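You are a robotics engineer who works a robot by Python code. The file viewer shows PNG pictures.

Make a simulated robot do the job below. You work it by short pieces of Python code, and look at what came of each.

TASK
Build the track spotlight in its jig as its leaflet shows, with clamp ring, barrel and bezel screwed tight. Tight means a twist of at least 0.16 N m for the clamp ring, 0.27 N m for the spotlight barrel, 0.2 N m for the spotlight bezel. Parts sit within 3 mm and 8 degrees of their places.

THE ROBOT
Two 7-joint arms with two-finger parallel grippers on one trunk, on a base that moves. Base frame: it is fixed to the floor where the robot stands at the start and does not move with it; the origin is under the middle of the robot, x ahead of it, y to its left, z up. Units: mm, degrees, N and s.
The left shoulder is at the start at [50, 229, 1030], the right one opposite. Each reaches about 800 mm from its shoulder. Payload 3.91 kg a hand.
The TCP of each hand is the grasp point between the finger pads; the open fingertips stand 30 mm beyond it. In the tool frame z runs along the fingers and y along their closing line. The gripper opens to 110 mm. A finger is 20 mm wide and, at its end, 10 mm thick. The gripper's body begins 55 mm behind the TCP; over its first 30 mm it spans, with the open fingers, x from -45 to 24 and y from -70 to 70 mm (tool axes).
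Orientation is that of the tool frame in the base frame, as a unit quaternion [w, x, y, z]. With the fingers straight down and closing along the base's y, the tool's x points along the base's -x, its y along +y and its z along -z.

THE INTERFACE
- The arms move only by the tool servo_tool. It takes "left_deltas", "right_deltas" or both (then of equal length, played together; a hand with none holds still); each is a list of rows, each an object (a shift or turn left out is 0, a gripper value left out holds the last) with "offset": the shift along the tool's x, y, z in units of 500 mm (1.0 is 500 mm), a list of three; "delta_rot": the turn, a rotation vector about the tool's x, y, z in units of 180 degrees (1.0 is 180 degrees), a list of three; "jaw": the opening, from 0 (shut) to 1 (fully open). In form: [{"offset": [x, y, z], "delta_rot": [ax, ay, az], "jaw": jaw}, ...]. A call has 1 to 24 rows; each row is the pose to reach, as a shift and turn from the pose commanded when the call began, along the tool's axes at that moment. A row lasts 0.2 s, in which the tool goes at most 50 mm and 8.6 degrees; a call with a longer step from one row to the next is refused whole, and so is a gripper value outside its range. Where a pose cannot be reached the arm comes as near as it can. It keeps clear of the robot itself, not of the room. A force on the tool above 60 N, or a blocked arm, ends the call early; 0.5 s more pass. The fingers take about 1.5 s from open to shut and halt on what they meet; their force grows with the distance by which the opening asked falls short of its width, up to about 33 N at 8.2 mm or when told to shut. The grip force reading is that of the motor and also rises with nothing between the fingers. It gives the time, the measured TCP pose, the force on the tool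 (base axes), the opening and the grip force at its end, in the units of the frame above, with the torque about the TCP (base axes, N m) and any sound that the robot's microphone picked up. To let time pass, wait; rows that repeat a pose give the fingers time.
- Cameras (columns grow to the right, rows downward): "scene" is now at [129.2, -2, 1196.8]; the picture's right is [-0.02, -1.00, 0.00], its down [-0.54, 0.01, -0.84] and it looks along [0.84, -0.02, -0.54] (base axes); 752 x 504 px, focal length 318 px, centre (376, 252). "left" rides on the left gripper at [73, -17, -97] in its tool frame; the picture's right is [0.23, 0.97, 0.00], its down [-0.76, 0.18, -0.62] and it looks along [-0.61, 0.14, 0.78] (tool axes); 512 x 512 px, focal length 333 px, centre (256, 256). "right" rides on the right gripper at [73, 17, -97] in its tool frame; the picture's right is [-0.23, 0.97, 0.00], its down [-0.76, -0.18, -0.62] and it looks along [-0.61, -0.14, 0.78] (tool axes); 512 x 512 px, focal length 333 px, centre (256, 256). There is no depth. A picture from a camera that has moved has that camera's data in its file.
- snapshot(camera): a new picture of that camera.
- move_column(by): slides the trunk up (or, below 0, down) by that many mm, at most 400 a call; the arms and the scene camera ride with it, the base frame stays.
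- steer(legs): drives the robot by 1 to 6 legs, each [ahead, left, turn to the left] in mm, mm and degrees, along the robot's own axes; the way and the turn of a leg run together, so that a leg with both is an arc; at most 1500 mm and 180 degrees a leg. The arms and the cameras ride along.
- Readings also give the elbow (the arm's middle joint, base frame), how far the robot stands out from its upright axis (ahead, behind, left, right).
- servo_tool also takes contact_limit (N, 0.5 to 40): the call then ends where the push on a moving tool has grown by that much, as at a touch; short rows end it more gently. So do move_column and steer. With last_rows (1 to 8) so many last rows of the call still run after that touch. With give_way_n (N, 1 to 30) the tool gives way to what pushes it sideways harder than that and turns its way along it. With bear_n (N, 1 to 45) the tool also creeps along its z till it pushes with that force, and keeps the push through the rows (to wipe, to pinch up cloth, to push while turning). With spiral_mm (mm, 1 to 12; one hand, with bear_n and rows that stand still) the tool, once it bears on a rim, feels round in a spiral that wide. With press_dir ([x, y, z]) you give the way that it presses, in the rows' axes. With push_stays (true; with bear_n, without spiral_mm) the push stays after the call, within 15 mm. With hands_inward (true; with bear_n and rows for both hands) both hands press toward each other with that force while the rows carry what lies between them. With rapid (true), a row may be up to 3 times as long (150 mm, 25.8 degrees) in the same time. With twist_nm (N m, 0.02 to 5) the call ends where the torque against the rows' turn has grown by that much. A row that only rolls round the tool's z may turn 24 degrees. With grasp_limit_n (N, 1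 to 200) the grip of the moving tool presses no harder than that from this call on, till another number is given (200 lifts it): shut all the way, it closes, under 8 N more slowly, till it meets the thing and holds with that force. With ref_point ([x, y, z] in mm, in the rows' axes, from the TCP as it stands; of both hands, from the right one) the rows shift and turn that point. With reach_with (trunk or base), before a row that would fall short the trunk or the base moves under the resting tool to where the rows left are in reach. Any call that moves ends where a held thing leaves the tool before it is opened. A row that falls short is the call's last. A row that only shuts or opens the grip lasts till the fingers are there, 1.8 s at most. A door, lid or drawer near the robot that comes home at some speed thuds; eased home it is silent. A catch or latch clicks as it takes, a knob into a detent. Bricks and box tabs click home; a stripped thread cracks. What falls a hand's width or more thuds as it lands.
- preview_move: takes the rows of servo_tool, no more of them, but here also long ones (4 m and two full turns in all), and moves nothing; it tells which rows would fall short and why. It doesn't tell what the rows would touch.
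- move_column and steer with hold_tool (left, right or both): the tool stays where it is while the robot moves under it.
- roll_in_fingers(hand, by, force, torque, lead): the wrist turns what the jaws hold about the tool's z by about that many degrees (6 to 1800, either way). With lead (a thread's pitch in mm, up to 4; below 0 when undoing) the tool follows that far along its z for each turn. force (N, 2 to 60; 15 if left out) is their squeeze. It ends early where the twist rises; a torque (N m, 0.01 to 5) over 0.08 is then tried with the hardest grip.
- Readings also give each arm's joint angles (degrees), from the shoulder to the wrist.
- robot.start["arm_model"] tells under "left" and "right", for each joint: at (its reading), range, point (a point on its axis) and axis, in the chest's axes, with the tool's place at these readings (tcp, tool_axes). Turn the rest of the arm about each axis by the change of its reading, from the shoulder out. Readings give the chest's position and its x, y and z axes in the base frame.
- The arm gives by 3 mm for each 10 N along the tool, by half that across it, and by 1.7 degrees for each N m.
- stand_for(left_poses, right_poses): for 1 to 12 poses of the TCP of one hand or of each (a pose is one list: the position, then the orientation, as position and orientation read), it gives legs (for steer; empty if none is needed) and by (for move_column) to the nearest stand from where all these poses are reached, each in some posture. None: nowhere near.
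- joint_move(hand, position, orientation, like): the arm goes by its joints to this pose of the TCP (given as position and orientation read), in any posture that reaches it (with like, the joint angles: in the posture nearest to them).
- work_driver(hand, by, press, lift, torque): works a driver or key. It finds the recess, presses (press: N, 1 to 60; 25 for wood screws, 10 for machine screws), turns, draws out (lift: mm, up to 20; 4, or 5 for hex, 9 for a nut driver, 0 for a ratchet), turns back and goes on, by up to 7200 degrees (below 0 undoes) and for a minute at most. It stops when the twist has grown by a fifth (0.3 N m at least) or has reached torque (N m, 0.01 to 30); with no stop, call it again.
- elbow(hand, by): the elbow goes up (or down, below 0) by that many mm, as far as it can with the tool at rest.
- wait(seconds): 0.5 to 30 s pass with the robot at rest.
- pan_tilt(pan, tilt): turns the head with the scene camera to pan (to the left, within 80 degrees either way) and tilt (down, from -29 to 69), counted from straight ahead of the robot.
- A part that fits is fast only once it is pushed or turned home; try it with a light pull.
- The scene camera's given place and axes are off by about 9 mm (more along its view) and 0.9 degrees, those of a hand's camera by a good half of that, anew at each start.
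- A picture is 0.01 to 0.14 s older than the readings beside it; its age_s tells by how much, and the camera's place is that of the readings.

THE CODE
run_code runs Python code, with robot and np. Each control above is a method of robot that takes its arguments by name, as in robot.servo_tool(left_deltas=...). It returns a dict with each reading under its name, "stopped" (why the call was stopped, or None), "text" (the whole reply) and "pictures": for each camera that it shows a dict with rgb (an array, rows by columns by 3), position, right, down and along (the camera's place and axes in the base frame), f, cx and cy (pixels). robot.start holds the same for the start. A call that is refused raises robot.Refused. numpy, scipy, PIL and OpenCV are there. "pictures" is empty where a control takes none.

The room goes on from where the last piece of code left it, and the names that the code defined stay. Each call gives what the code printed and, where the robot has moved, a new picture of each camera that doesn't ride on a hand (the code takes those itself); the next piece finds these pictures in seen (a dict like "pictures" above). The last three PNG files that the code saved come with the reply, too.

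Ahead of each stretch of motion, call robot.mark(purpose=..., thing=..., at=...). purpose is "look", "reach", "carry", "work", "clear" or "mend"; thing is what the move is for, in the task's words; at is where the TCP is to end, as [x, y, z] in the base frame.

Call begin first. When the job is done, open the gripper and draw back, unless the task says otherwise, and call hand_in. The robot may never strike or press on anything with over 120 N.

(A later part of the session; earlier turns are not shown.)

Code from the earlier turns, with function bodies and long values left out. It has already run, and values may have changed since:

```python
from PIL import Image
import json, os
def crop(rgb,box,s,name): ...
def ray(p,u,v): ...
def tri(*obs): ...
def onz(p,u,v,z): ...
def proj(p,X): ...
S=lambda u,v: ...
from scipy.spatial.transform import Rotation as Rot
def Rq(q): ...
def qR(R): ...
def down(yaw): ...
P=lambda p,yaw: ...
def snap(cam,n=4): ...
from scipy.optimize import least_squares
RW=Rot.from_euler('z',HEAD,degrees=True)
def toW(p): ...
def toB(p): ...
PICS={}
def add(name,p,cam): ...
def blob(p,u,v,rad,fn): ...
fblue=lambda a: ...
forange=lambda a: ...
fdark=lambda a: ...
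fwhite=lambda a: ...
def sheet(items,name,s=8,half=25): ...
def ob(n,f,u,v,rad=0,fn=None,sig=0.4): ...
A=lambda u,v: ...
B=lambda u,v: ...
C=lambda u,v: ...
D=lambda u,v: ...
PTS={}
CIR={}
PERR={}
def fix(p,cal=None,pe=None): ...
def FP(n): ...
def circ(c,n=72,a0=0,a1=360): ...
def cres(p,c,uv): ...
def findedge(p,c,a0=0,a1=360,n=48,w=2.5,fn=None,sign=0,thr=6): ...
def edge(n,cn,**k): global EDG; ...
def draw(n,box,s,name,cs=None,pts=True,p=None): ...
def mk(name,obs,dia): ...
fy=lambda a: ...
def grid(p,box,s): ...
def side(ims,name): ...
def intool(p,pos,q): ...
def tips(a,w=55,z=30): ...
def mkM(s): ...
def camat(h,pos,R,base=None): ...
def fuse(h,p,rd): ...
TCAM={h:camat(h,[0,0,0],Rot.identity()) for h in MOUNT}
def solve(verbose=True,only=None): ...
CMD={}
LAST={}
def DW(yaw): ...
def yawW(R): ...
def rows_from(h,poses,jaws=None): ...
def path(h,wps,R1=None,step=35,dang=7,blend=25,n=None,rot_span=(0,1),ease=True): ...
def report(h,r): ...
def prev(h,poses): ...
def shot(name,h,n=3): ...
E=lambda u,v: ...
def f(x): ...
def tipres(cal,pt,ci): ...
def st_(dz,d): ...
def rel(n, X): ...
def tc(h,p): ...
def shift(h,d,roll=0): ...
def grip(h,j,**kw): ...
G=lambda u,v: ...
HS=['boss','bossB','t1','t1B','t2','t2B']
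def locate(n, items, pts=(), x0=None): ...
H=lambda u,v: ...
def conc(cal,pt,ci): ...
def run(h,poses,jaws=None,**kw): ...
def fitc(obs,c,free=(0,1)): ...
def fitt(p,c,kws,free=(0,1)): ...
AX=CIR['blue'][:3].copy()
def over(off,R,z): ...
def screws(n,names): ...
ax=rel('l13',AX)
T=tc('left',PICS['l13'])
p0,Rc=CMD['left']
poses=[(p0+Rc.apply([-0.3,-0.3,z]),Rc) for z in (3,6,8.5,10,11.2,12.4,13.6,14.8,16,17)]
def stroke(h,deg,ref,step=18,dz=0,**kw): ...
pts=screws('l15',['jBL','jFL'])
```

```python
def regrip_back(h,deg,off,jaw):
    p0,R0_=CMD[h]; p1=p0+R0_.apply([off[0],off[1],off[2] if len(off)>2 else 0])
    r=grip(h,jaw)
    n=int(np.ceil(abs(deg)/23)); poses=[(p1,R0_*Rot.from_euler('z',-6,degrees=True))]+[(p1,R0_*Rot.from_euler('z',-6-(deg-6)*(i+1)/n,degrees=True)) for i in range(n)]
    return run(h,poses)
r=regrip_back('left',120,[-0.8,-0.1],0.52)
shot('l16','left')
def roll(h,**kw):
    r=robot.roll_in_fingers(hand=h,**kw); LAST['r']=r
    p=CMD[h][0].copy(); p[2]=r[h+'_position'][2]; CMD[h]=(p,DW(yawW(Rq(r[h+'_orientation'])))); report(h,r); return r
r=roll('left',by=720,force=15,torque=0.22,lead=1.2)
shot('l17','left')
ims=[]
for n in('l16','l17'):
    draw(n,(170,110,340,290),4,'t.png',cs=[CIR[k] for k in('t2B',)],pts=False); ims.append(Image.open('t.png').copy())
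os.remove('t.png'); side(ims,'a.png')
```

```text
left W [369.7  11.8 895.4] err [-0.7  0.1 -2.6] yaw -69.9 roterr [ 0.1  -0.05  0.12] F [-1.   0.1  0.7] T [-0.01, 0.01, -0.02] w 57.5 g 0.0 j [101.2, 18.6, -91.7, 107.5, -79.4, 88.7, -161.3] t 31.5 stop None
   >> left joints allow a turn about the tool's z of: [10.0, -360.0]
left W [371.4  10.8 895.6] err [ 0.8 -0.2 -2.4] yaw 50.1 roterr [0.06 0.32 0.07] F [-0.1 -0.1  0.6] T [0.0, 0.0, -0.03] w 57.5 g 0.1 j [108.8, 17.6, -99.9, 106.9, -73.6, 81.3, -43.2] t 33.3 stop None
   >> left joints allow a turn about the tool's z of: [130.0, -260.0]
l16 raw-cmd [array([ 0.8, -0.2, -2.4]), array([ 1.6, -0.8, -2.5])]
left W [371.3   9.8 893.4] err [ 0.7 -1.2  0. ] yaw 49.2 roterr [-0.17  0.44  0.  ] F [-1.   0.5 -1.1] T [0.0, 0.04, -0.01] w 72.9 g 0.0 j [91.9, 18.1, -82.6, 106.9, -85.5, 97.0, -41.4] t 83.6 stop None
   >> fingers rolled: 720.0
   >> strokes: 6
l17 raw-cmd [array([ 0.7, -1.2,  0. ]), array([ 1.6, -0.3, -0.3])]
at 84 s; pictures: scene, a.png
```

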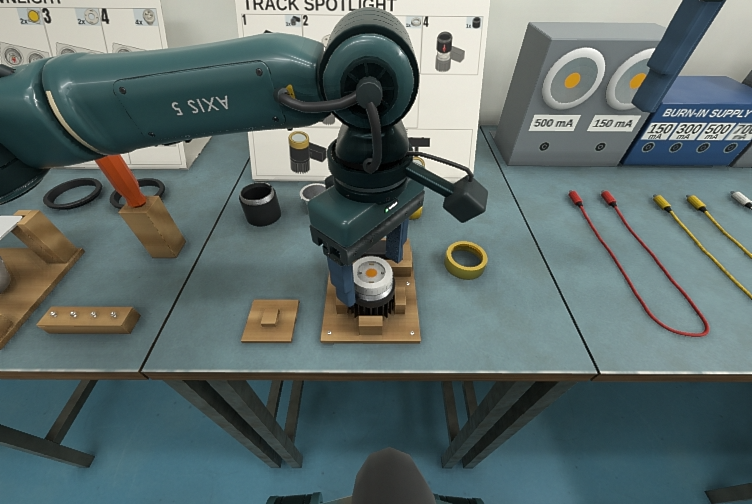

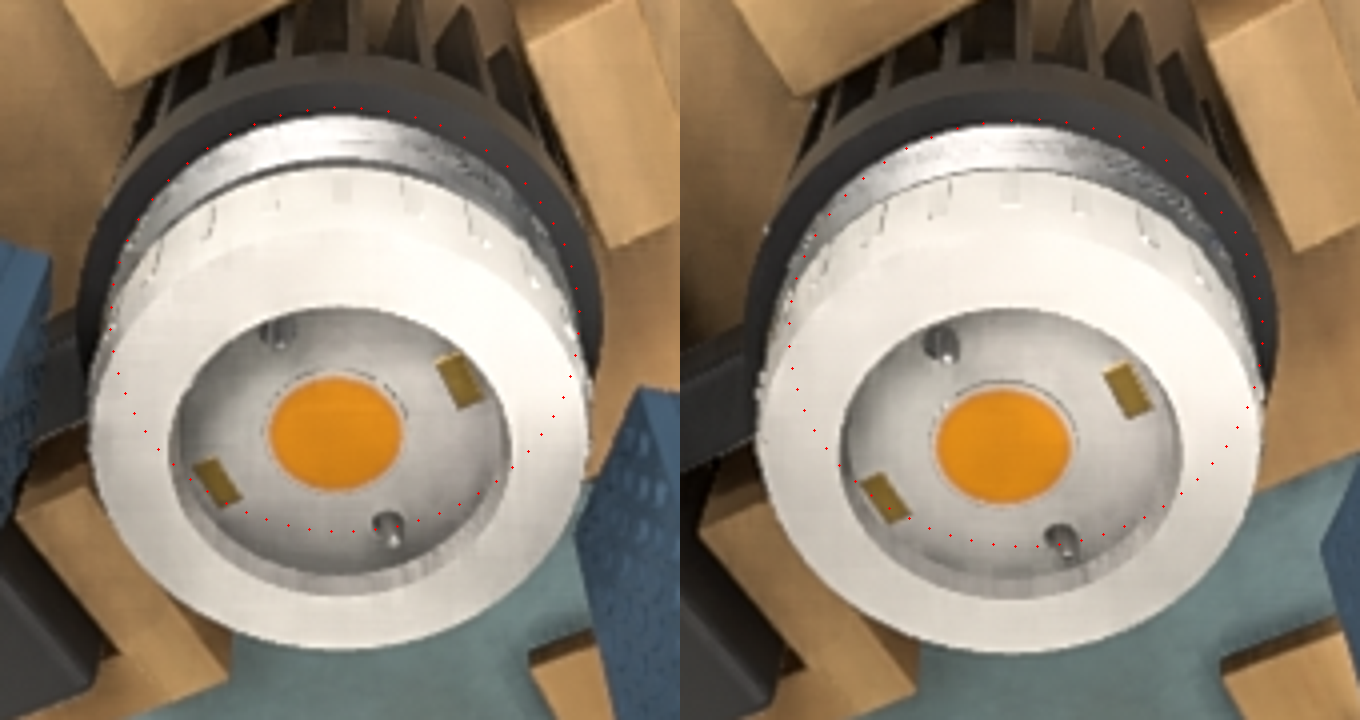

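```python
print(toW(r['left_elbow']))
r=roll('left',by=600,force=15,torque=0.22,lead=1.0)
print(r['text'])
shot('l18','left')
draw('l18',(150,100,360,300),5,'a.png',cs=[CIR[k] for k in('t2B',)],pts=False)
```

```text
[ 348.299  305.227 1046.3  ]
left W [372.6  11.9 892.7] err [2.  0.9 0. ] yaw 67.6 roterr [-0.23  0.57  0.  ] F [ 1.1 -0.4  0.1] T [0.01, 0.0, 0.03] w 72.8 g 0.1 j [90.0, 18.2, -80.6, 107.1, -86.7, 98.7, -23.3] t 109.6 stop the twist at the wrist rose to the torque asked for
   >> fingers rolled: 215.0
   >> strokes: 4
   >> stopped: the twist at the wrist rose to the torque asked for
time_s: 109.6
left_position: [674.3, -193.2, 892.7]
left_orientation: [-0.005, -0.405, 0.914, 0.002]
left_ft_force: [0.9, -0.8, 0.1]
left_mean force: [-0.04, -0.55, -0.21]
left_wrist_torque: [0.01, 0.0, 0.03]
left_width: 72.8
left_gripper_force: 0.1
left_joint angles: [90.0, 18.2, -80.6, 107.1, -86.7, 98.7, -23.3]
left_elbow: [752.3, 91.6, 1034.0]
right_position: [614.2, -481.9, 1075.2]
right_orientation: [-0.001, 0.173, 0.985, 0.0]
right_ft_force: [0.3, -0.1, -0.4]
right_mean force: [0.1, 0.23, -0.16]
right_wrist_torque: [0.01, 0.01, -0.01]
right_width: 110.2
right_gripper_force: 0.1
right_joint angles: [-21.0, 138.8, 36.3, 96.5, -45.0, 89.7, -148.8]
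right_elbow: [313.8, -526.7, 1251.3]
trunk travel left (down, up): [-252.0, 251.0]
robot x, y, heading: [319.2, -73.3, -19.7]
stands out: [462.0, 295.0, 363.0, 499.0]
chest position: [318.8, -76.1, 1031.6]
chest axes: [[0.9406, -0.3394, 0.0], [0.3394, 0.9406, 0.0], [0.0, 0.0, 1.0]]
head pan, tilt: [0.1, 46.9]
fingers rolled: 215.0
strokes: 4
stopped: the twist at the wrist rose to the torque asked for
l18 raw-cmd [array([2. , 0.9, 0. ]), array([1. , 2. , 0.1])]
at 110 s; pictures: scene, a.png
```

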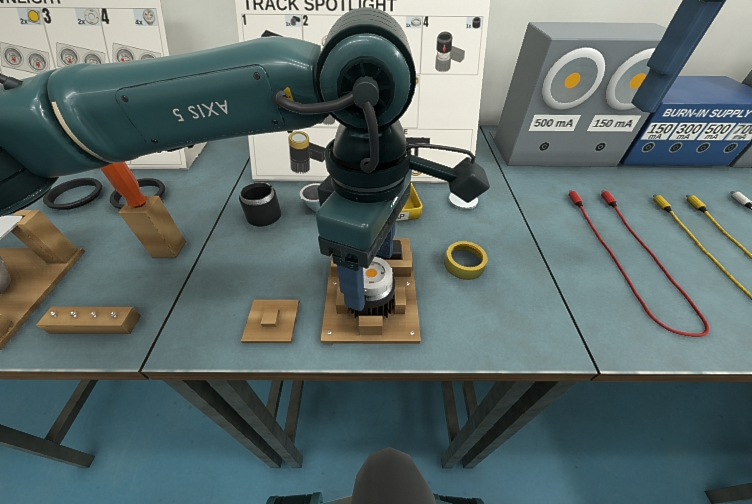

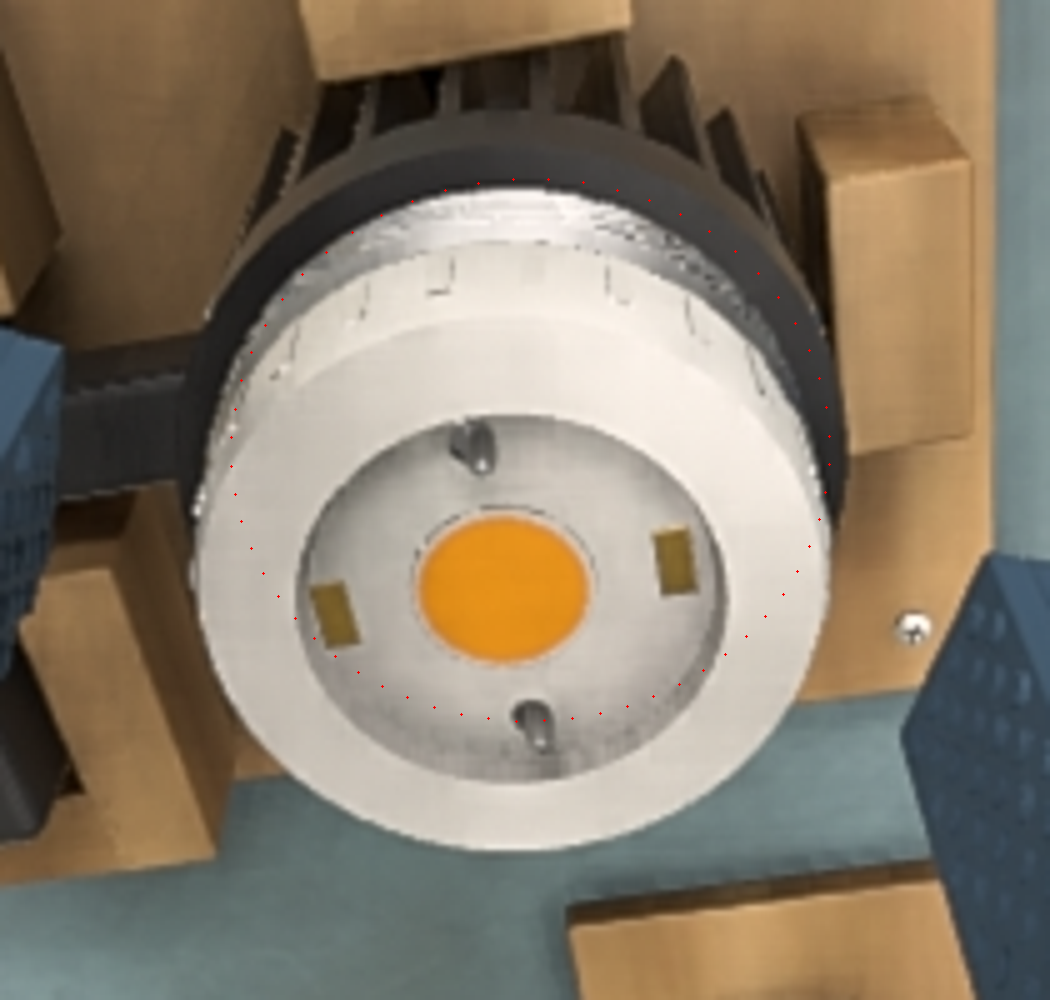

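```python
def truepose(n):
    p=FP(n); t=fix(TCAM[p['cam']]); Mp=np.array([p['right'],p['down'],p['along']]).T; Mt=np.array([t['right'],t['down'],t['along']]).T
    R=Rot.from_matrix(Mp@Mt.T); return p['position']-R.apply(t['position']),R
pts=screws('l18',['jBR','jFR','jFL'])
locate('l18',[('t2B',dict(a0=200,a1=310,sign=-1,w=3))],pts); print(rel('l18',AX))
tp=truepose('l18'); print(toW(tp[0]),RW.inv().apply((tp[1]*DW(67.6).inv()).as_rotvec(degrees=True)))
T=tc('left',PICS['l18']); ax=rel('l18',AX)
c1=fitt(T,[ax[0],ax[1],19.5,23.9],[dict(fn=fy,sign=-1,w=3,a0=110,a1=290)],free=(1,2))
print('ring top z',tp[0][2]-c1[2])
```

```text
jBR [163.3  62.9] [163.1  64.5]
jFR [329.2  30.8] [327.9  32.8]
jFL [333.7 223.5] [333.4 224.7]
l18 [ 1.9  -0.89 -0.41 -0.05 -0.07 -0.19] [48] cost 20.2
[ 0.858 -0.509 23.861]
[370.24   11.902 892.589] [-0.221  0.384  0.028]
fit in tool [ 0.86 -0.56 19.25] dia 47.8 n [48] rms 0.33
ring top z 873.3339738623408
at 110 s; pictures: none, as the robot has not moved
```

```python
CMD['left']=(tp[0],DW(67.6)*Rot.from_rotvec(np.radians(DW(67.6).inv().apply(RW.apply([-0.2,0.4,0])))))
poses=[(np.r_[AX[:2],893.0],DW(67.6))]
r=run('left',poses,[0.52])
r=grip('left',0.0,grasp_limit_n=33)
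shot('l19','left')
r=stroke('left',8,[0,0],step=0.5,twist_nm=0.22)
shot('l20','left')
r2=robot.wait(seconds=0.5); report('left',r2)
ims=[]
for n in('l19','l20'):
    draw(n,(170,110,340,290),4,'b.png',cs=[],pts=False); ims.append(Image.open('b.png').copy())
os.remove('b.png'); side(ims,'a.png')
```

```text
left W [372.5  11.7 893.3] err [2.2 0.8 0.3] yaw 67.4 roterr [ 0.16 -0.   -0.15] F [ 0.6  0.1 -0.7] T [-0.02, 0.03, 0.03] w 57.3 g 0.1 j [90.2, 17.8, -80.8, 107.1, -87.0, 98.9, -23.0] t 110.4 stop None
   >> left joints allow a turn about the tool's z of: [140.0, -190.0]
left W [372.5  11.3 893.3] err [2.3 0.5 0.3] yaw 67.6 roterr [ 0.24  0.08 -0.  ] F [-0.1  1.5  0. ] T [0.0, 0.01, 0.02] w 47.7 g 33.1 j [90.3, 17.7, -80.9, 107.0, -87.0, 99.0, -22.9] t 111.4 stop None
   >> left joints allow a turn about the tool's z of: [140.0, -190.0]
l19 raw-cmd [array([2.3, 0.5, 0.3]), array([3. , 0.8, 1.1])]
left W [372.7  11.7 893.3] err [2.4 0.9 0. ] yaw 66.5 roterr [ 0.32 -0.01  0.  ] F [1.5 0.5 0.2] T [0.03, 0.01, -0.03] w 47.7 g 32.7 j [90.2, 17.8, -80.8, 107.0, -87.0, 99.0, -24.1] t 112.7 stop stopped in row 5 (left hand): the torque grew by the amount asked; the commanded pose is now the measured one
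   >> left joints allow a turn about the tool's z of: [140.0, -240.0]
   >> stopped in row 5 (left hand): the torque grew by the amount asked; the commanded pose is now the measured one
l20 raw-cmd [array([2.4, 0.9, 0. ]), array([ 2.2,  0.3, -0.4])]
left W [372.7  11.7 893.3] err [2.4 0.9 0. ] yaw 66.5 roterr [ 0.32 -0.01  0.  ] F [0.4 0.5 0. ] T [0.03, 0.0, -0.03] w 47.7 g 33.0 j [90.2, 17.8, -80.8, 107.0, -87.0, 99.0, -24.1] t 113.2 stop None
at 113 s; pictures: scene, a.png
```

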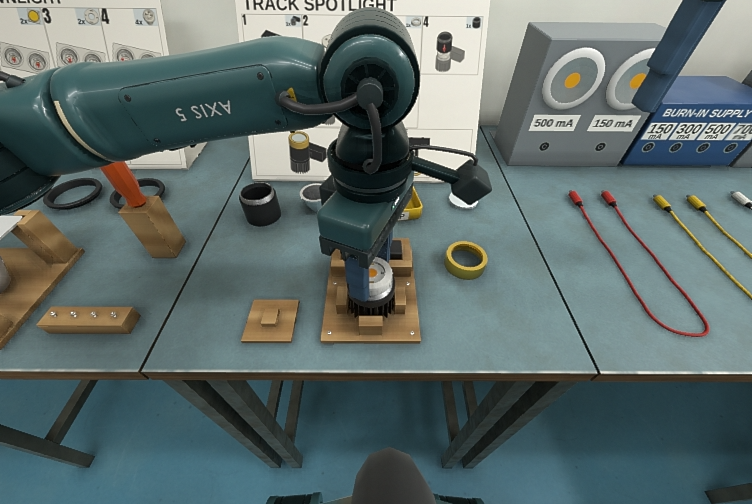

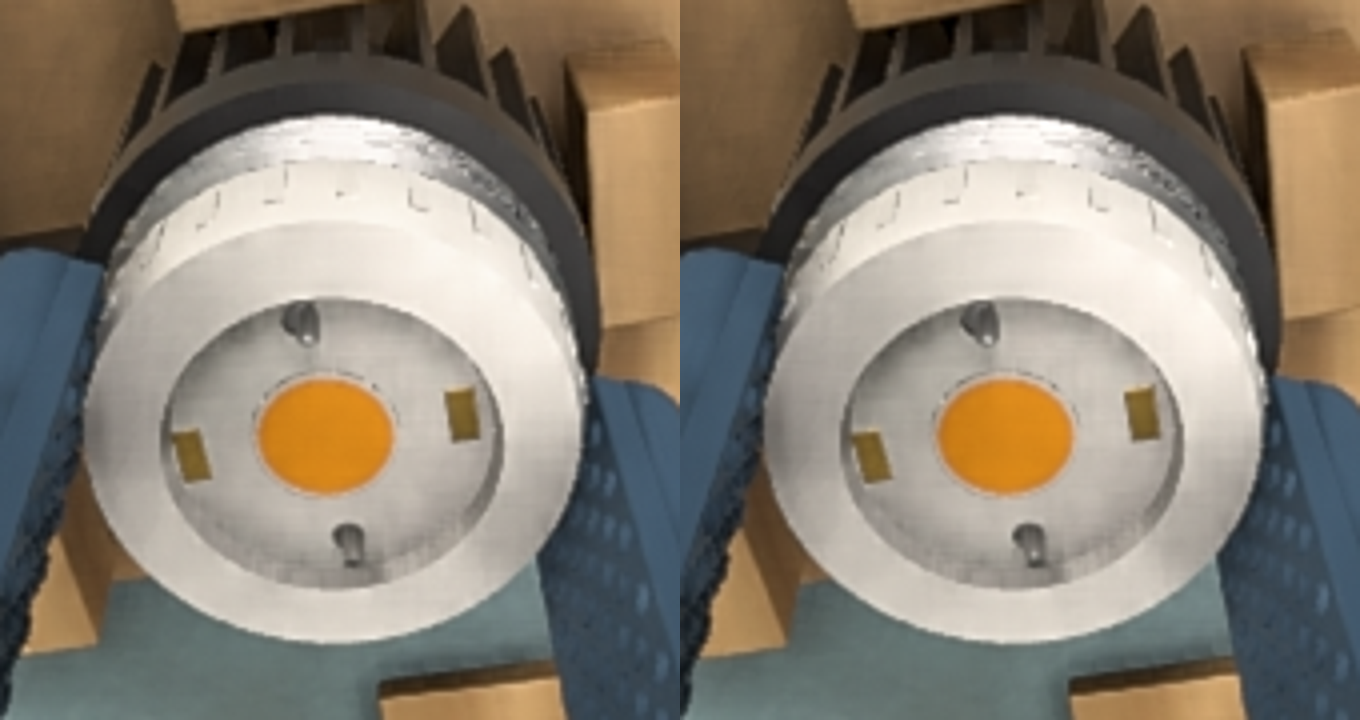

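```python
CMD['left']=(np.r_[AX[:2],893.0],DW(66.5)*Rot.from_rotvec(np.radians(DW(66.5).inv().apply(RW.apply([0.15,0.0,0])))))
robot.mark(purpose='clear',thing='clamp ring',at=[round(AX[0],1),round(AX[1],1),930.0])
r=grip('left',0.56)
robot.mark(purpose='reach',thing='spotlight barrel',at=toB([556.7,197.5,843]).round(1).tolist())
r=robot.elbow(hand='left',by=115); LAST['r']=r; report('left',r); print(toW(r['left_elbow']))
print('leaflet base',toW(onz(FP('s2'),252,179,800)),toW(onz(FP('s2'),473,181,800)))
ps=path('left',[[370.2,10.8,945],[556.5,197.3,935],[556.5,197.3,897]],DW(25),step=38,blend=40,rot_span=(0.1,0.95))
print(len(ps)); prev('left',ps)
r=run('left',ps,[0.56,0.56]+list(np.linspace(0.58,0.7,len(ps)-2))); print(toW(r['left_elbow']))
shot('l21','left')
bb=CIR['barB']
cs=[bb,np.r_[bb[:2],842,bb[3]],np.r_[bb[:2],850,25],np.r_[bb[:2],850,23]]
draw('l21',(120,70,400,350),4.5,'a.png',cs=cs,pts=False)
```

```text
left W [372.6  11.6 893.3] err [2.4 0.8 0.3] yaw 66.5 roterr [ 0.17 -0.01 -0.03] F [ 0.2 -0.2 -0.4] T [0.0, 0.03, -0.02] w 61.5 g 0.0 j [90.2, 17.8, -80.8, 107.0, -87.0, 99.0, -24.1] t 113.8 stop None
   >> left joints allow a turn about the tool's z of: [140.0, -240.0]
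left W [372.7  11.5 893.2] err [2.5 0.7 0.2] yaw 66.5 roterr [ 0.17 -0.01 -0.03] F [-0.6  0.6  0.3] T [-0.03, -0.02, 0.03] w 61.5 g 0.1 j [114.2, 16.3, -106.2, 107.1, -69.8, 75.6, -28.8] t 115.1 stop None
[ 328.759  296.917 1152.2  ]
leaflet base [661.96  246.642 800.   ] [ 661.229 -182.081  800.   ]
12
every row is in reach
left W [558.9 197.5 896.5] err [ 2.4  0.2 -0.5] yaw 24.7 roterr [-0.19  0.17 -0.27] F [ 0.3 -0.8  0.5] T [0.0, 0.0, -0.02] w 79.2 g 0.1 j [104.8, 31.1, -104.9, 72.8, -75.7, 87.1, -115.5] t 118.2 stop None
   >> left joints allow a turn about the tool's z of: [50.0, -300.0]
[ 317.177  372.778 1099.   ]
l21 raw-cmd [array([ 2.4,  0.2, -0.5]), array([3.2, 0.5, 1.1])]
at 118 s; pictures: scene, a.png
```

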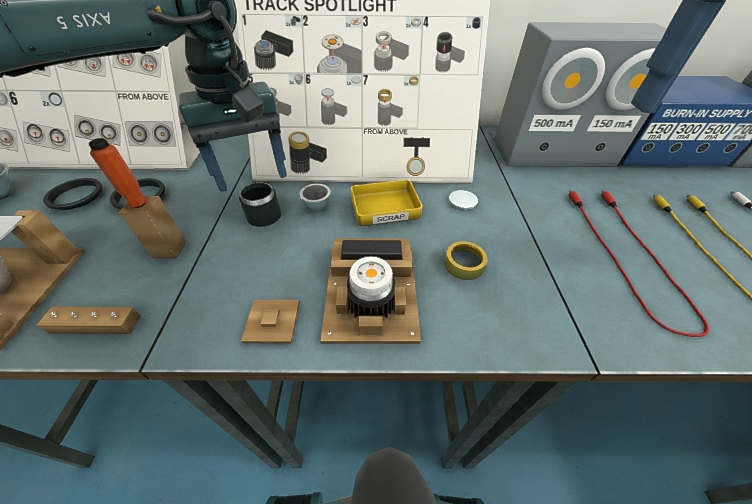

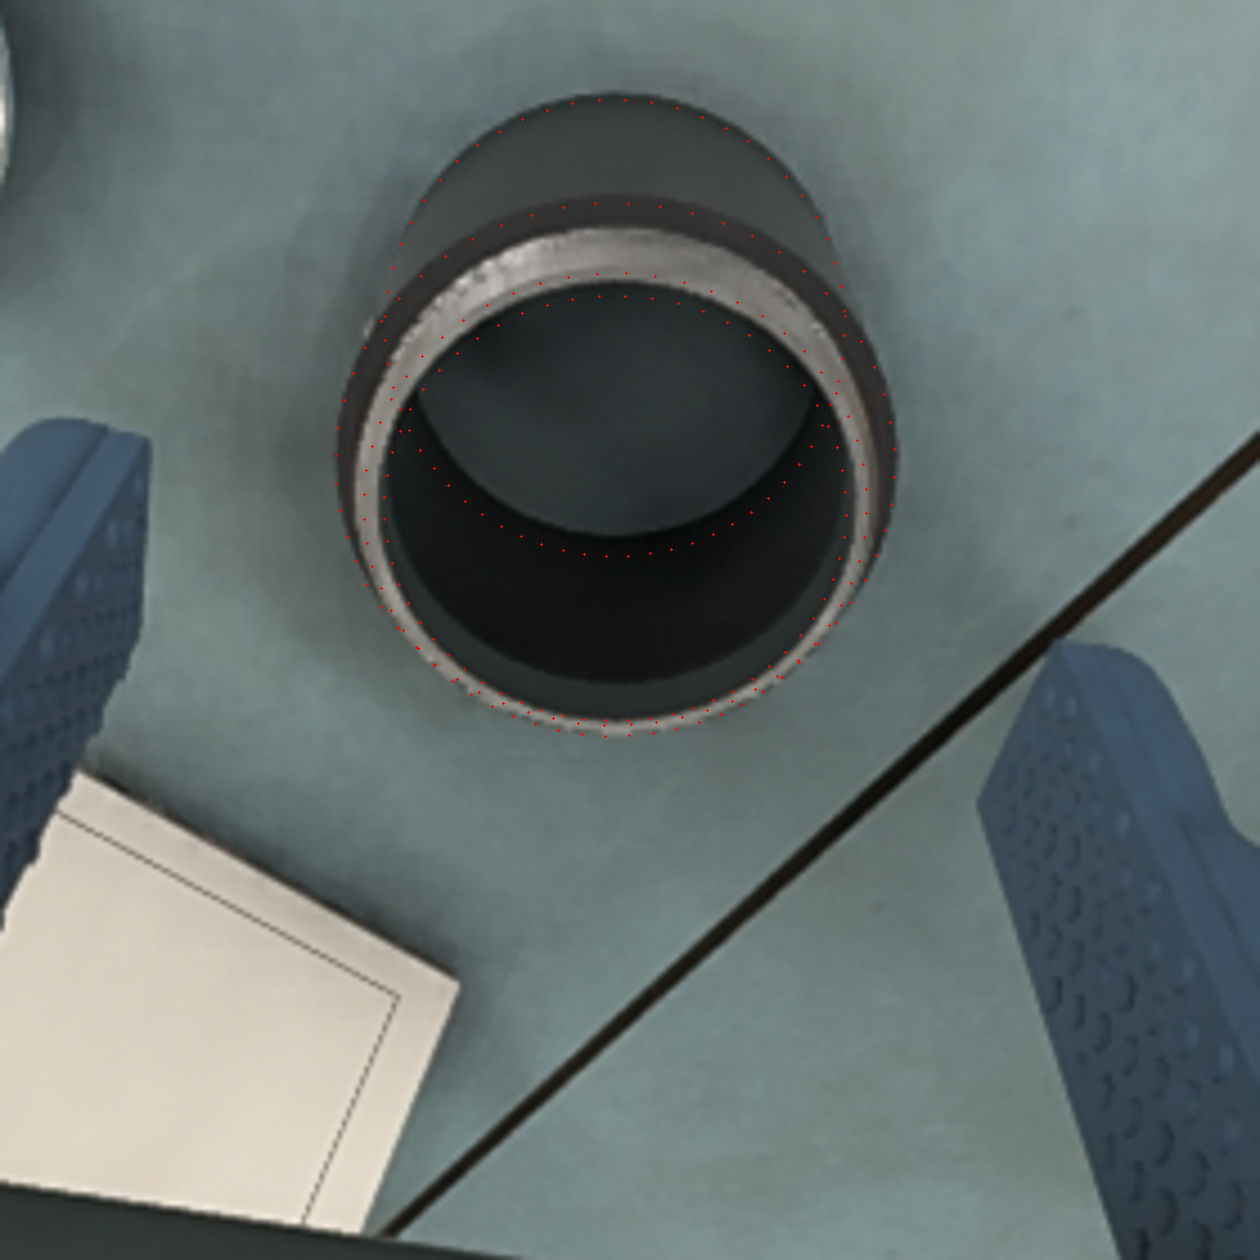

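```python
T=tc('left',PICS['l21']); b0=rel('l21',bb[:3]); print(b0)
def fitmulti(p,items,xy,prior=None):
    # items: name:(z,r,[edge kws],free z,free r); common axis along the tool's z
    names=list(items); Z={k:items[k][0] for k in names}; Rr={k:items[k][1] for k in names}; xy=np.array(xy,float)
    for it in range(3):
        E_={k:np.vstack([findedge(p,np.r_[xy,Z[k],Rr[k]],**kw) for kw in items[k][2]]) for k in names}
        def f(x):
            r=[]
            for i,k in enumerate(names):
                if len(E_[k]): r.append(cres(p,np.r_[x[:2],x[2+2*i],x[3+2*i]],E_[k])/0.4*0.5)
                r.append([(x[2+2*i]-items[k][0])/items[k][3],(x[3+2*i]-items[k][1])/items[k][4]])
            return np.concatenate(r)
        s=least_squares(f,np.r_[xy,np.ravel([[Z[k],Rr[k]] for k in names])],loss='soft_l1'); xy=s.x[:2]
        for i,k in enumerate(names): Z[k],Rr[k]=s.x[2+2*i],s.x[3+2*i]
    print('axis',xy.round(2),{k:(round(Z[k],1),round(2*Rr[k],1),len(E_[k])) for k in names},'cost',round(s.cost,1))
    return xy,{k:np.r_[xy,Z[k],Rr[k]] for k in names}
xy,cc=fitmulti(T,dict(bot=(b0[2],28.9,[dict(a0=-50,a1=55,fn=fy,sign=1,w=3)],0.2,0.3),
  sh=(b0[2]-42,28.9,[dict(a0=75,a1=115,fn=fy,sign=1,w=3),dict(a0=-105,a1=-60,fn=fy,sign=1,w=3)],3,0.3),
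  tin=(b0[2]-50,23.5,[dict(a0=0,a1=360,fn=fy,sign=1,w=3,n=90)],3,2),
  tout=(b0[2]-50,25,[dict(a0=150,a1=230,fn=fy,sign=1,w=1.5,thr=2)],3,2),
  bin=(b0[2],26,[dict(a0=150,a1=240,fn=fy,sign=-1,w=3,thr=3)],0.2,2)),b0[:2]+[0.6,0])
draw('l21',(180,80,330,245),7,'a.png',cs=list(cc.values()),pts=False,p=T)
```

```text
[ 2.201  0.981 97.306]
axis [2.92 0.97] {'bot': (np.float64(97.3), np.float64(58.0), 48), 'sh': (np.float64(55.0), np.float64(57.9), 96), 'tin': (np.float64(47.4), np.float64(47.5), 90), 'tout': (np.float64(47.3), np.float64(50.0), 0), 'bin': (np.float64(97.3), np.float64(52.8), 48)} cost 3.9
at 118 s; pictures: a.png
```

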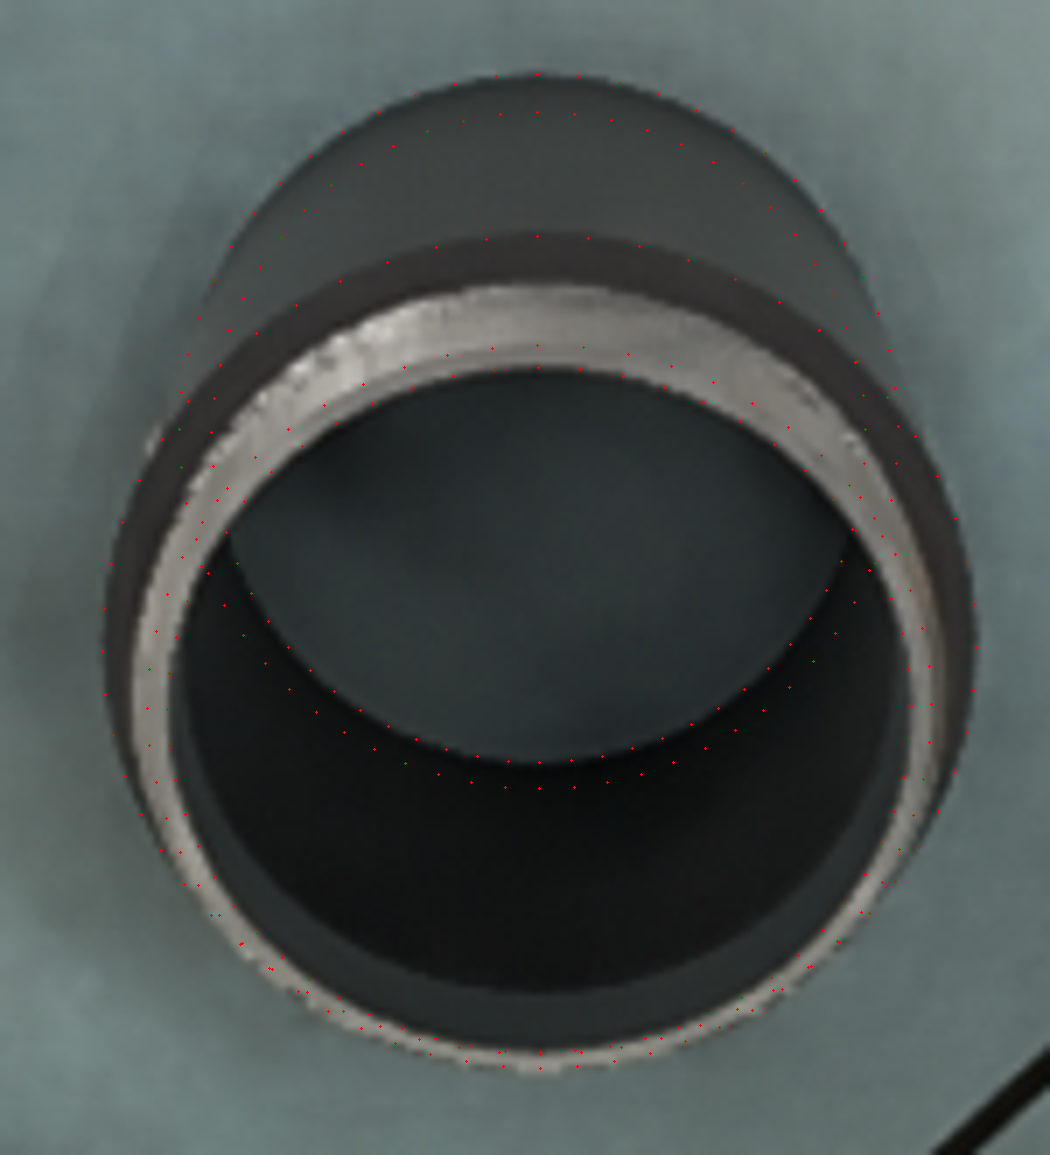

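```python
add('s5',snap('scene'),'scene')
def scn(n):
    pts=[]
    for a in('jFL','jFR','jBL','jBR'):
        uv=proj(FP(n),PTS[a]); pts.append((a,np.array(blob(PICS[n],*uv,4,fwhite))))
    def f(x): return np.concatenate([(proj(fix(PICS[n],pe=x),PTS[a])-uv)/0.4 for a,uv in pts]+[x/np.array([1.5,1.5,1.5,.15,.15,.15])])
    PERR[n]=least_squares(f,np.zeros(6)).x
for n in('s4','s5'):
    scn(n); uv=blob(PICS[n],371,273,9,forange); print(n,uv,toW(onz(FP(n),*uv,871.2)))
for n,sc in(('l13',['jBR','jFR']),('l14',['jBR','jFR']),('l15',['jBL','jFL','jFR']),('l18',['jBR','jFR','jFL']),('l20',['jBR','jFR','jFL'])):
    PERR[n]=np.zeros(6); pts=screws(n,sc); locate(n,[],pts)
    c=onz(FP(n),*blob(PICS[n],251,218 if n!='l13' else 199,24,forange),871.2); print(n,'led',toW(c).round(1),'tcp',toW(truepose(n)[0]).round(1))
side([grid(PICS[n],(315,230,430,345),6) for n in('s4','s5')],'a.png')
```

```text
s4 (371.3047872340429, 273.30992907801465) [370.534  10.203 871.2  ]
s5 (371.52010676156607, 273.1615658362978) [372.319  10.047 871.2  ]
jBR [173.9  58.9] [172.4  58.7]
jFR [324.2  37.5] [322.9  37.3]
l13 [ 0.64 -0.05  0.2  -0.    0.01  0.01] [] cost 0.1
l13 led [370.8  10.2 871.2] tcp [369.3  10.1 911.7]
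jBR [170.1  60.6] [168.4  62.5]
jFR [331.8  37.5] [329.9  39.1]
l14 [ 0.78 -0.71 -0.12  0.01  0.    0.02] [] cost 0.3
l14 led [371.1  10.6 871.2] tcp [370.4  10.2 897.9]
jBL [361.1 116.9] [362.7 114.2]
jFL [235.4  18.5] [237.   15.4]
jFR [147.8 192.4] [148.8 190.3]
l15 [-0.67  1.16  0.26 -0.01 -0.01  0.  ] [] cost 0.4
l15 led [370.7  10.4 871.2] tcp [370.   11.4 897.8]
jBR [163.3  62.9] [163.1  64.5]
jFR [329.2  30.8] [327.9  32.8]
jFL [333.7 223.5] [333.4 224.7]
l18 [ 0.31 -0.48 -0.42  0.02 -0.01  0.  ] [] cost 0.8
l18 led [372.1   9.8 871.2] tcp [371.7  11.9 892.7]
jBR [164.5  64.8] [163.2  65.9]
jFR [329.9  29.2] [327.9  30.7]
jFL [337.  221.9] [344.9 219.3]
l20 [ 0.56  0.04 -0.9  -0.01 -0.02  0.07] [] cost 22.4
l20 led [372.4  10.4 871.2] tcp [371.9  11.  893.8]
at 118 s; pictures: a.png
```

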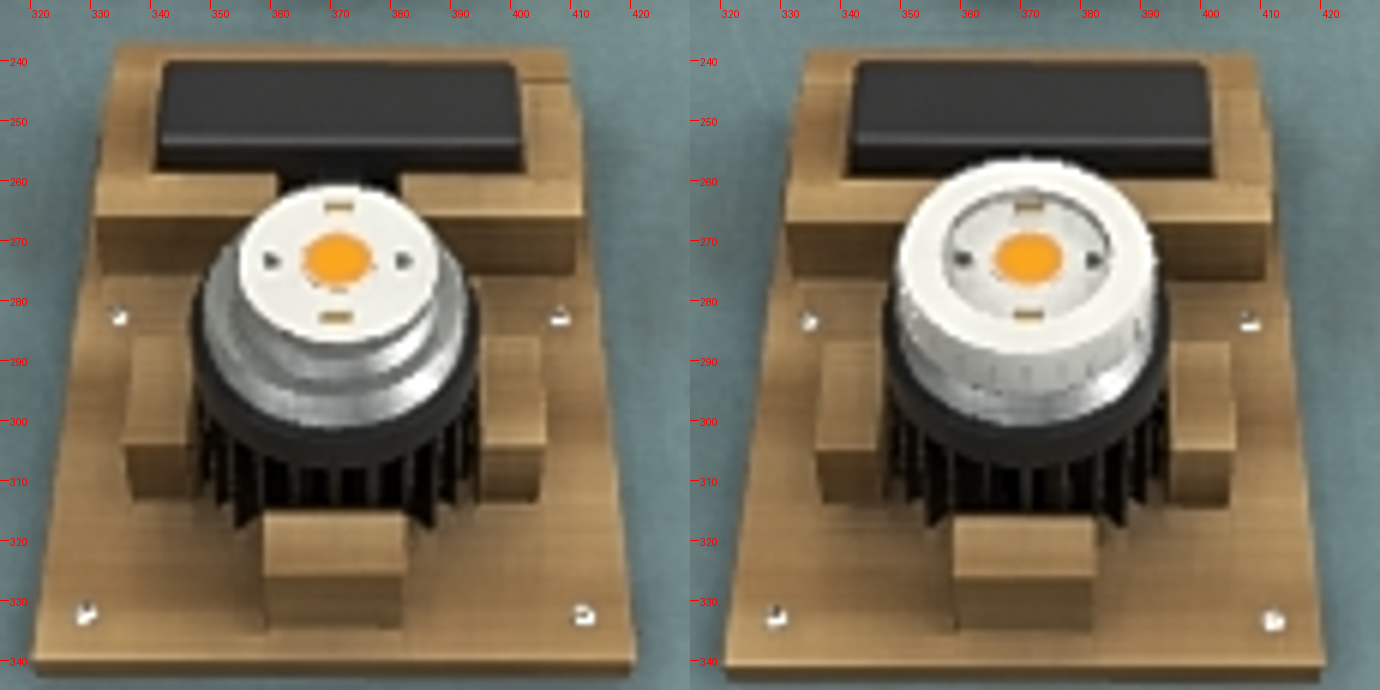

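```python
CMD['left']=(PICS['l21']['tool'][0].copy(),DW(24.9))
AX0=AX.copy(); AX=toB([371.8,10.6,868.7])
w,R1=shift('left',[2.9,0.97,55.3]); print(w)
w1=w.copy(); w1[2]=882
ps=path('left',[w1,w],step=18,blend=5)
r=run('left',ps,list(np.linspace(0.69,0.62,len(ps)))); print(toW(r['left_elbow']))
r=grip('left',0.0,grasp_limit_n=20)
shot('l22','left')
T=tc('left',PICS['l22'])
xy,cc=fitmulti(T,dict(bot=(42,29,[dict(a0=-25,a1=45,fn=fy,sign=1,w=3)],0.7,0.1),
  tin=(-8,23.75,[dict(a0=-90,a1=110,fn=fy,sign=1,w=5,n=90)],0.7,0.1)),[0,0])
draw('l22',(130,90,390,360),4.5,'a.png',cs=list(cc.values()),pts=False,p=T)
```

```text
[556.261 197.325 842.   ]
left W [554.2 197.7 842.2] err [-2.1  0.4  0.2] yaw 24.7 roterr [-0.09  0.21 -0.17] F [-0.7 -0.8  0.6] T [0.01, 0.0, -0.01] w 68.9 g 0.0 j [99.7, 31.8, -106.3, 74.9, -79.0, 81.6, -114.1] t 119.9 stop None
   >> left joints allow a turn about the tool's z of: [50.0, -290.0]
[ 320.67   377.543 1071.9  ]
left W [554.2 197.7 842.2] err [-2.1  0.4  0.2] yaw 24.7 roterr [-0.09  0.21 -0.17] F [ 0.5 -0.1 -0.4] T [-0.02, -0.02, -0.01] w 57.1 g 18.1 j [99.7, 31.8, -106.3, 74.9, -79.0, 81.6, -114.1] t 120.9 stop None
   >> left joints allow a turn about the tool's z of: [50.0, -290.0]
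l22 raw-cmd [array([-2.1,  0.4,  0.2]), array([ 0.4, -1.8, -0.2])]
axis [-0.09 -0.11] {'bot': (np.float64(41.8), np.float64(58.0), 48), 'tin': (np.float64(-7.6), np.float64(47.6), 90)} cost 65.0
at 121 s; pictures: scene, a.png
```

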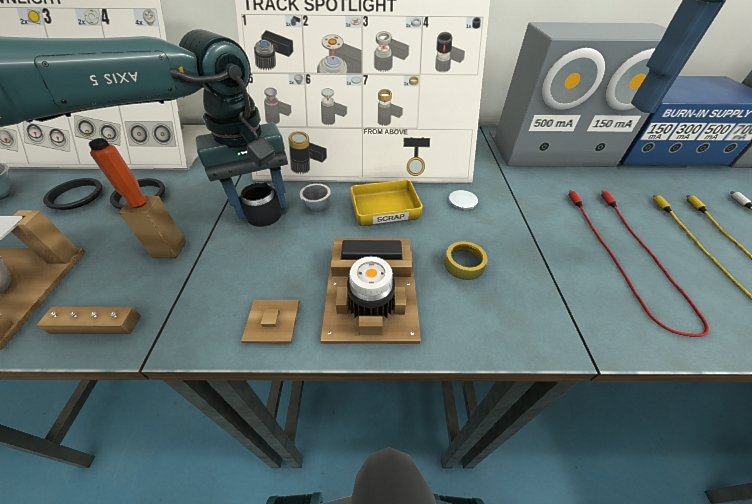

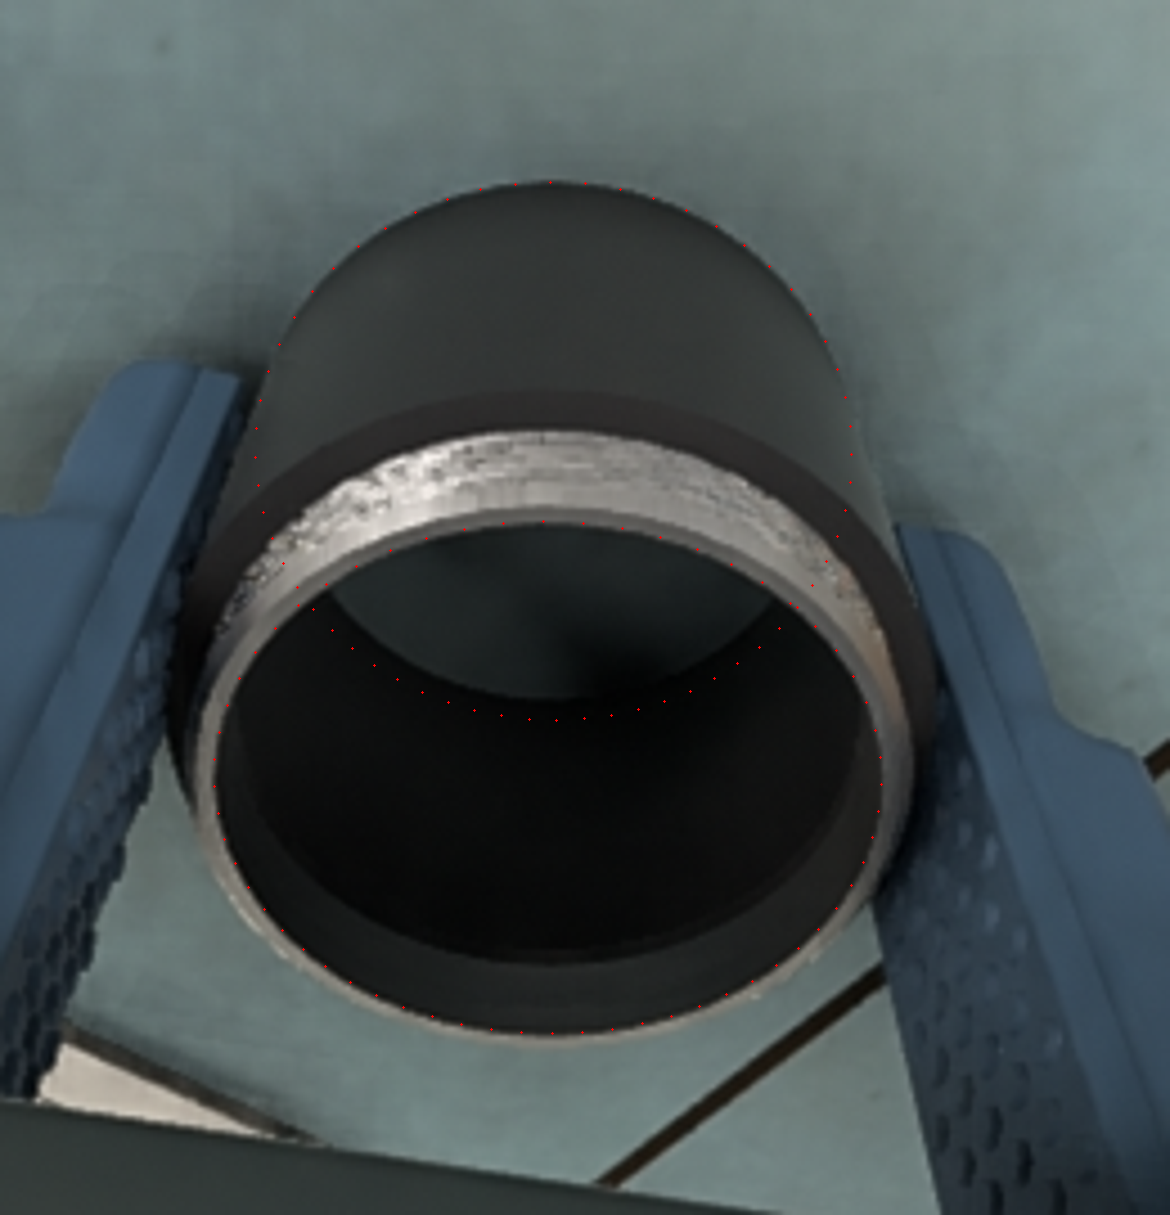

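```python
robot.mark(purpose='carry',thing='spotlight barrel',at=[round(AX[0],1),round(AX[1],1),899.0])
R1=DW(135); w=over([-0.1,-0.1],R1,921)+[0.4,0.3,0]
ps=path('left',[[556.3,197.3,930],[w[0],w[1],942],w],R1,step=34,dang=8.4,blend=42,rot_span=(0.04,0.98))
print(len(ps)); prev('left',ps)
r=run('left',ps)
shot('l23','left')
for k in HS+['blue']: CIR[k][:2]=AX[:2]
draw('l23',(100,20,420,340),4,'a.png',cs=[CIR[k] for k in('t2','t2B')],pts=False)
```

```text
18
every row is in reach
left W [370.5  11.2 919.8] err [-1.7  0.4 -1.2] yaw 135.2 roterr [0.05 0.22 0.22] F [-0.  -0.2  0. ] T [0.04, 0.01, 0.01] w 57.1 g 18.4 j [121.9, 15.4, -109.4, 106.3, -62.1, 73.4, 36.7] t 124.9 stop None
   >> left joints allow a turn about the tool's z of: [210.0, -170.0]
l23 raw-cmd [array([-1.7,  0.4, -1.2]), array([-2.5,  0.8,  0.4])]
at 125 s; pictures: scene, a.png
```

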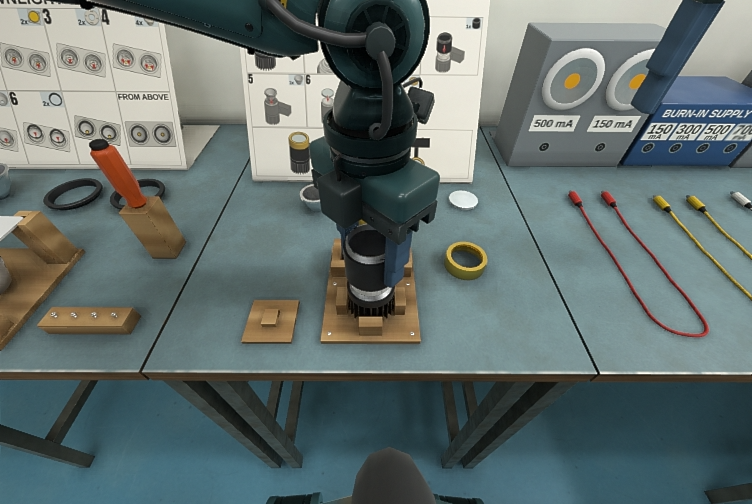

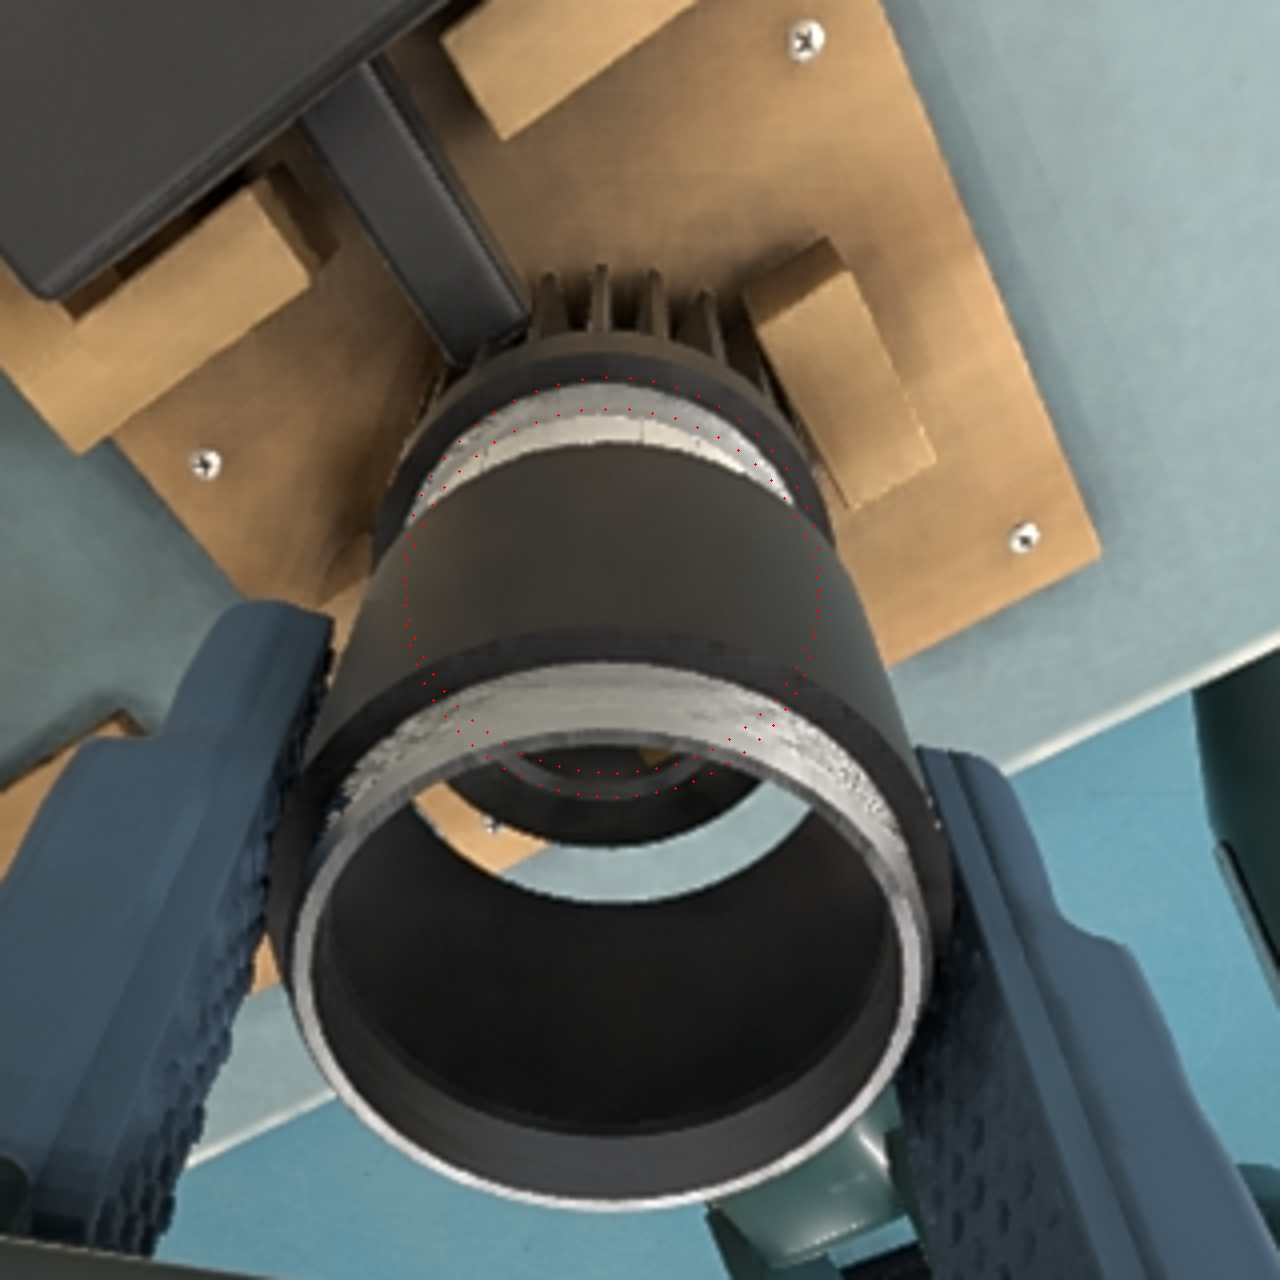

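```python
pts=screws('l23',['jBR','jFR','jBL']); locate('l23',[],pts); tp=truepose('l23'); print('tcp',toW(tp[0]))
c=fitc([('l23',dict(a0=265,a1=365,sign=-1,w=3))],CIR['t2B']); print('axis in tool',rel('l23',c[:3]))
T=tc('left',PICS['l23'])
xy,cc=fitmulti(T,dict(bot=(41.8,29,[dict(a0=-15,a1=50,fn=fy,sign=1,w=3)],0.5,0.1),bin=(41.8,26.4,[dict(a0=165,a1=235,fn=fy,sign=-1,w=3)],0.5,0.1),
  tin=(-8.2,23.75,[dict(a0=110,a1=290,fn=fy,sign=1,w=3,n=90)],0.5,0.1)),[0,0])
```

```text
jBR [304.4  29.5] [302.7  30. ]
jFR [358.7 153.9] [356.3 154.3]
jBL [154.  135.5] [153.2 135.9]
l23 [ 0.74  0.14 -0.78  0.    0.02 -0.  ] [] cost 1.3
tcp [370.008  10.479 921.307]
fit [371.43  10.97 852.85] dia 51.5 n [48] rms 0.16
axis in tool [ 0.924 -1.495 68.451]
axis [-0.08 -0.11] {'bot': (np.float64(41.8), np.float64(58.0), 45), 'bin': (np.float64(41.9), np.float64(52.8), 48), 'tin': (np.float64(-7.9), np.float64(47.4), 90)} cost 3.0
at 125 s; pictures: none, as the robot has not moved
```

```python
CMD['left']=(tp[0].copy(),DW(135))
p0,Rc=CMD['left']
poses=[(p0+Rc.apply([1.0,-1.4,z]),Rc) for z in (2.5,6,10,14,17,18.5,20,21.3,22.6,23.9,25.2)]
r=run('left',poses,contact_limit=4)
shot('l24','left')
pts=screws('l24',['jBR','jFR','jBL']); locate('l24',[],pts); tp=truepose('l24'); print('tcp',toW(tp[0]))
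draw('l24',(100,20,420,340),4,'a.png',cs=[CIR[k] for k in('t2B',)],pts=False)
```

```text
left W [372.8   9.9 898.9] err [ 1.1 -0.9  2.8] yaw 135.0 roterr [-0.11  0.03 -0.04] F [-3.7  1.   0.6] T [-0.04, -0.06, -0.02] w 57.1 g 18.3 j [119.7, 14.9, -111.1, 106.8, -64.7, 71.1, 37.3] t 127.4 stop stopped in row 10 (left hand): the force on the tool changed by as much as was asked; the commanded pose now lies on the row's line, as far along as the tool got
   >> left joints allow a turn about the tool's z of: [210.0, -170.0]
   >> stopped in row 10 (left hand): the force on the tool changed by as much as was asked; the commanded pose now lies on the row's line, as far along as the tool got
l24 raw-cmd [array([ 1.1, -0.9,  0. ]), array([ 0.7,  0.1, -0.1])]
jBR [309.7  41.1] [309.7  39.6]
jFR [367.7 173. ] [367.3 172. ]
jBL [146.3 154.4] [146.4 154. ]
l24 [ 0.03  0.49 -0.02 -0.01 -0.    0.03] [] cost 0.9
tcp [372.255  10.542 899.167]
at 127 s; pictures: scene, a.png
```

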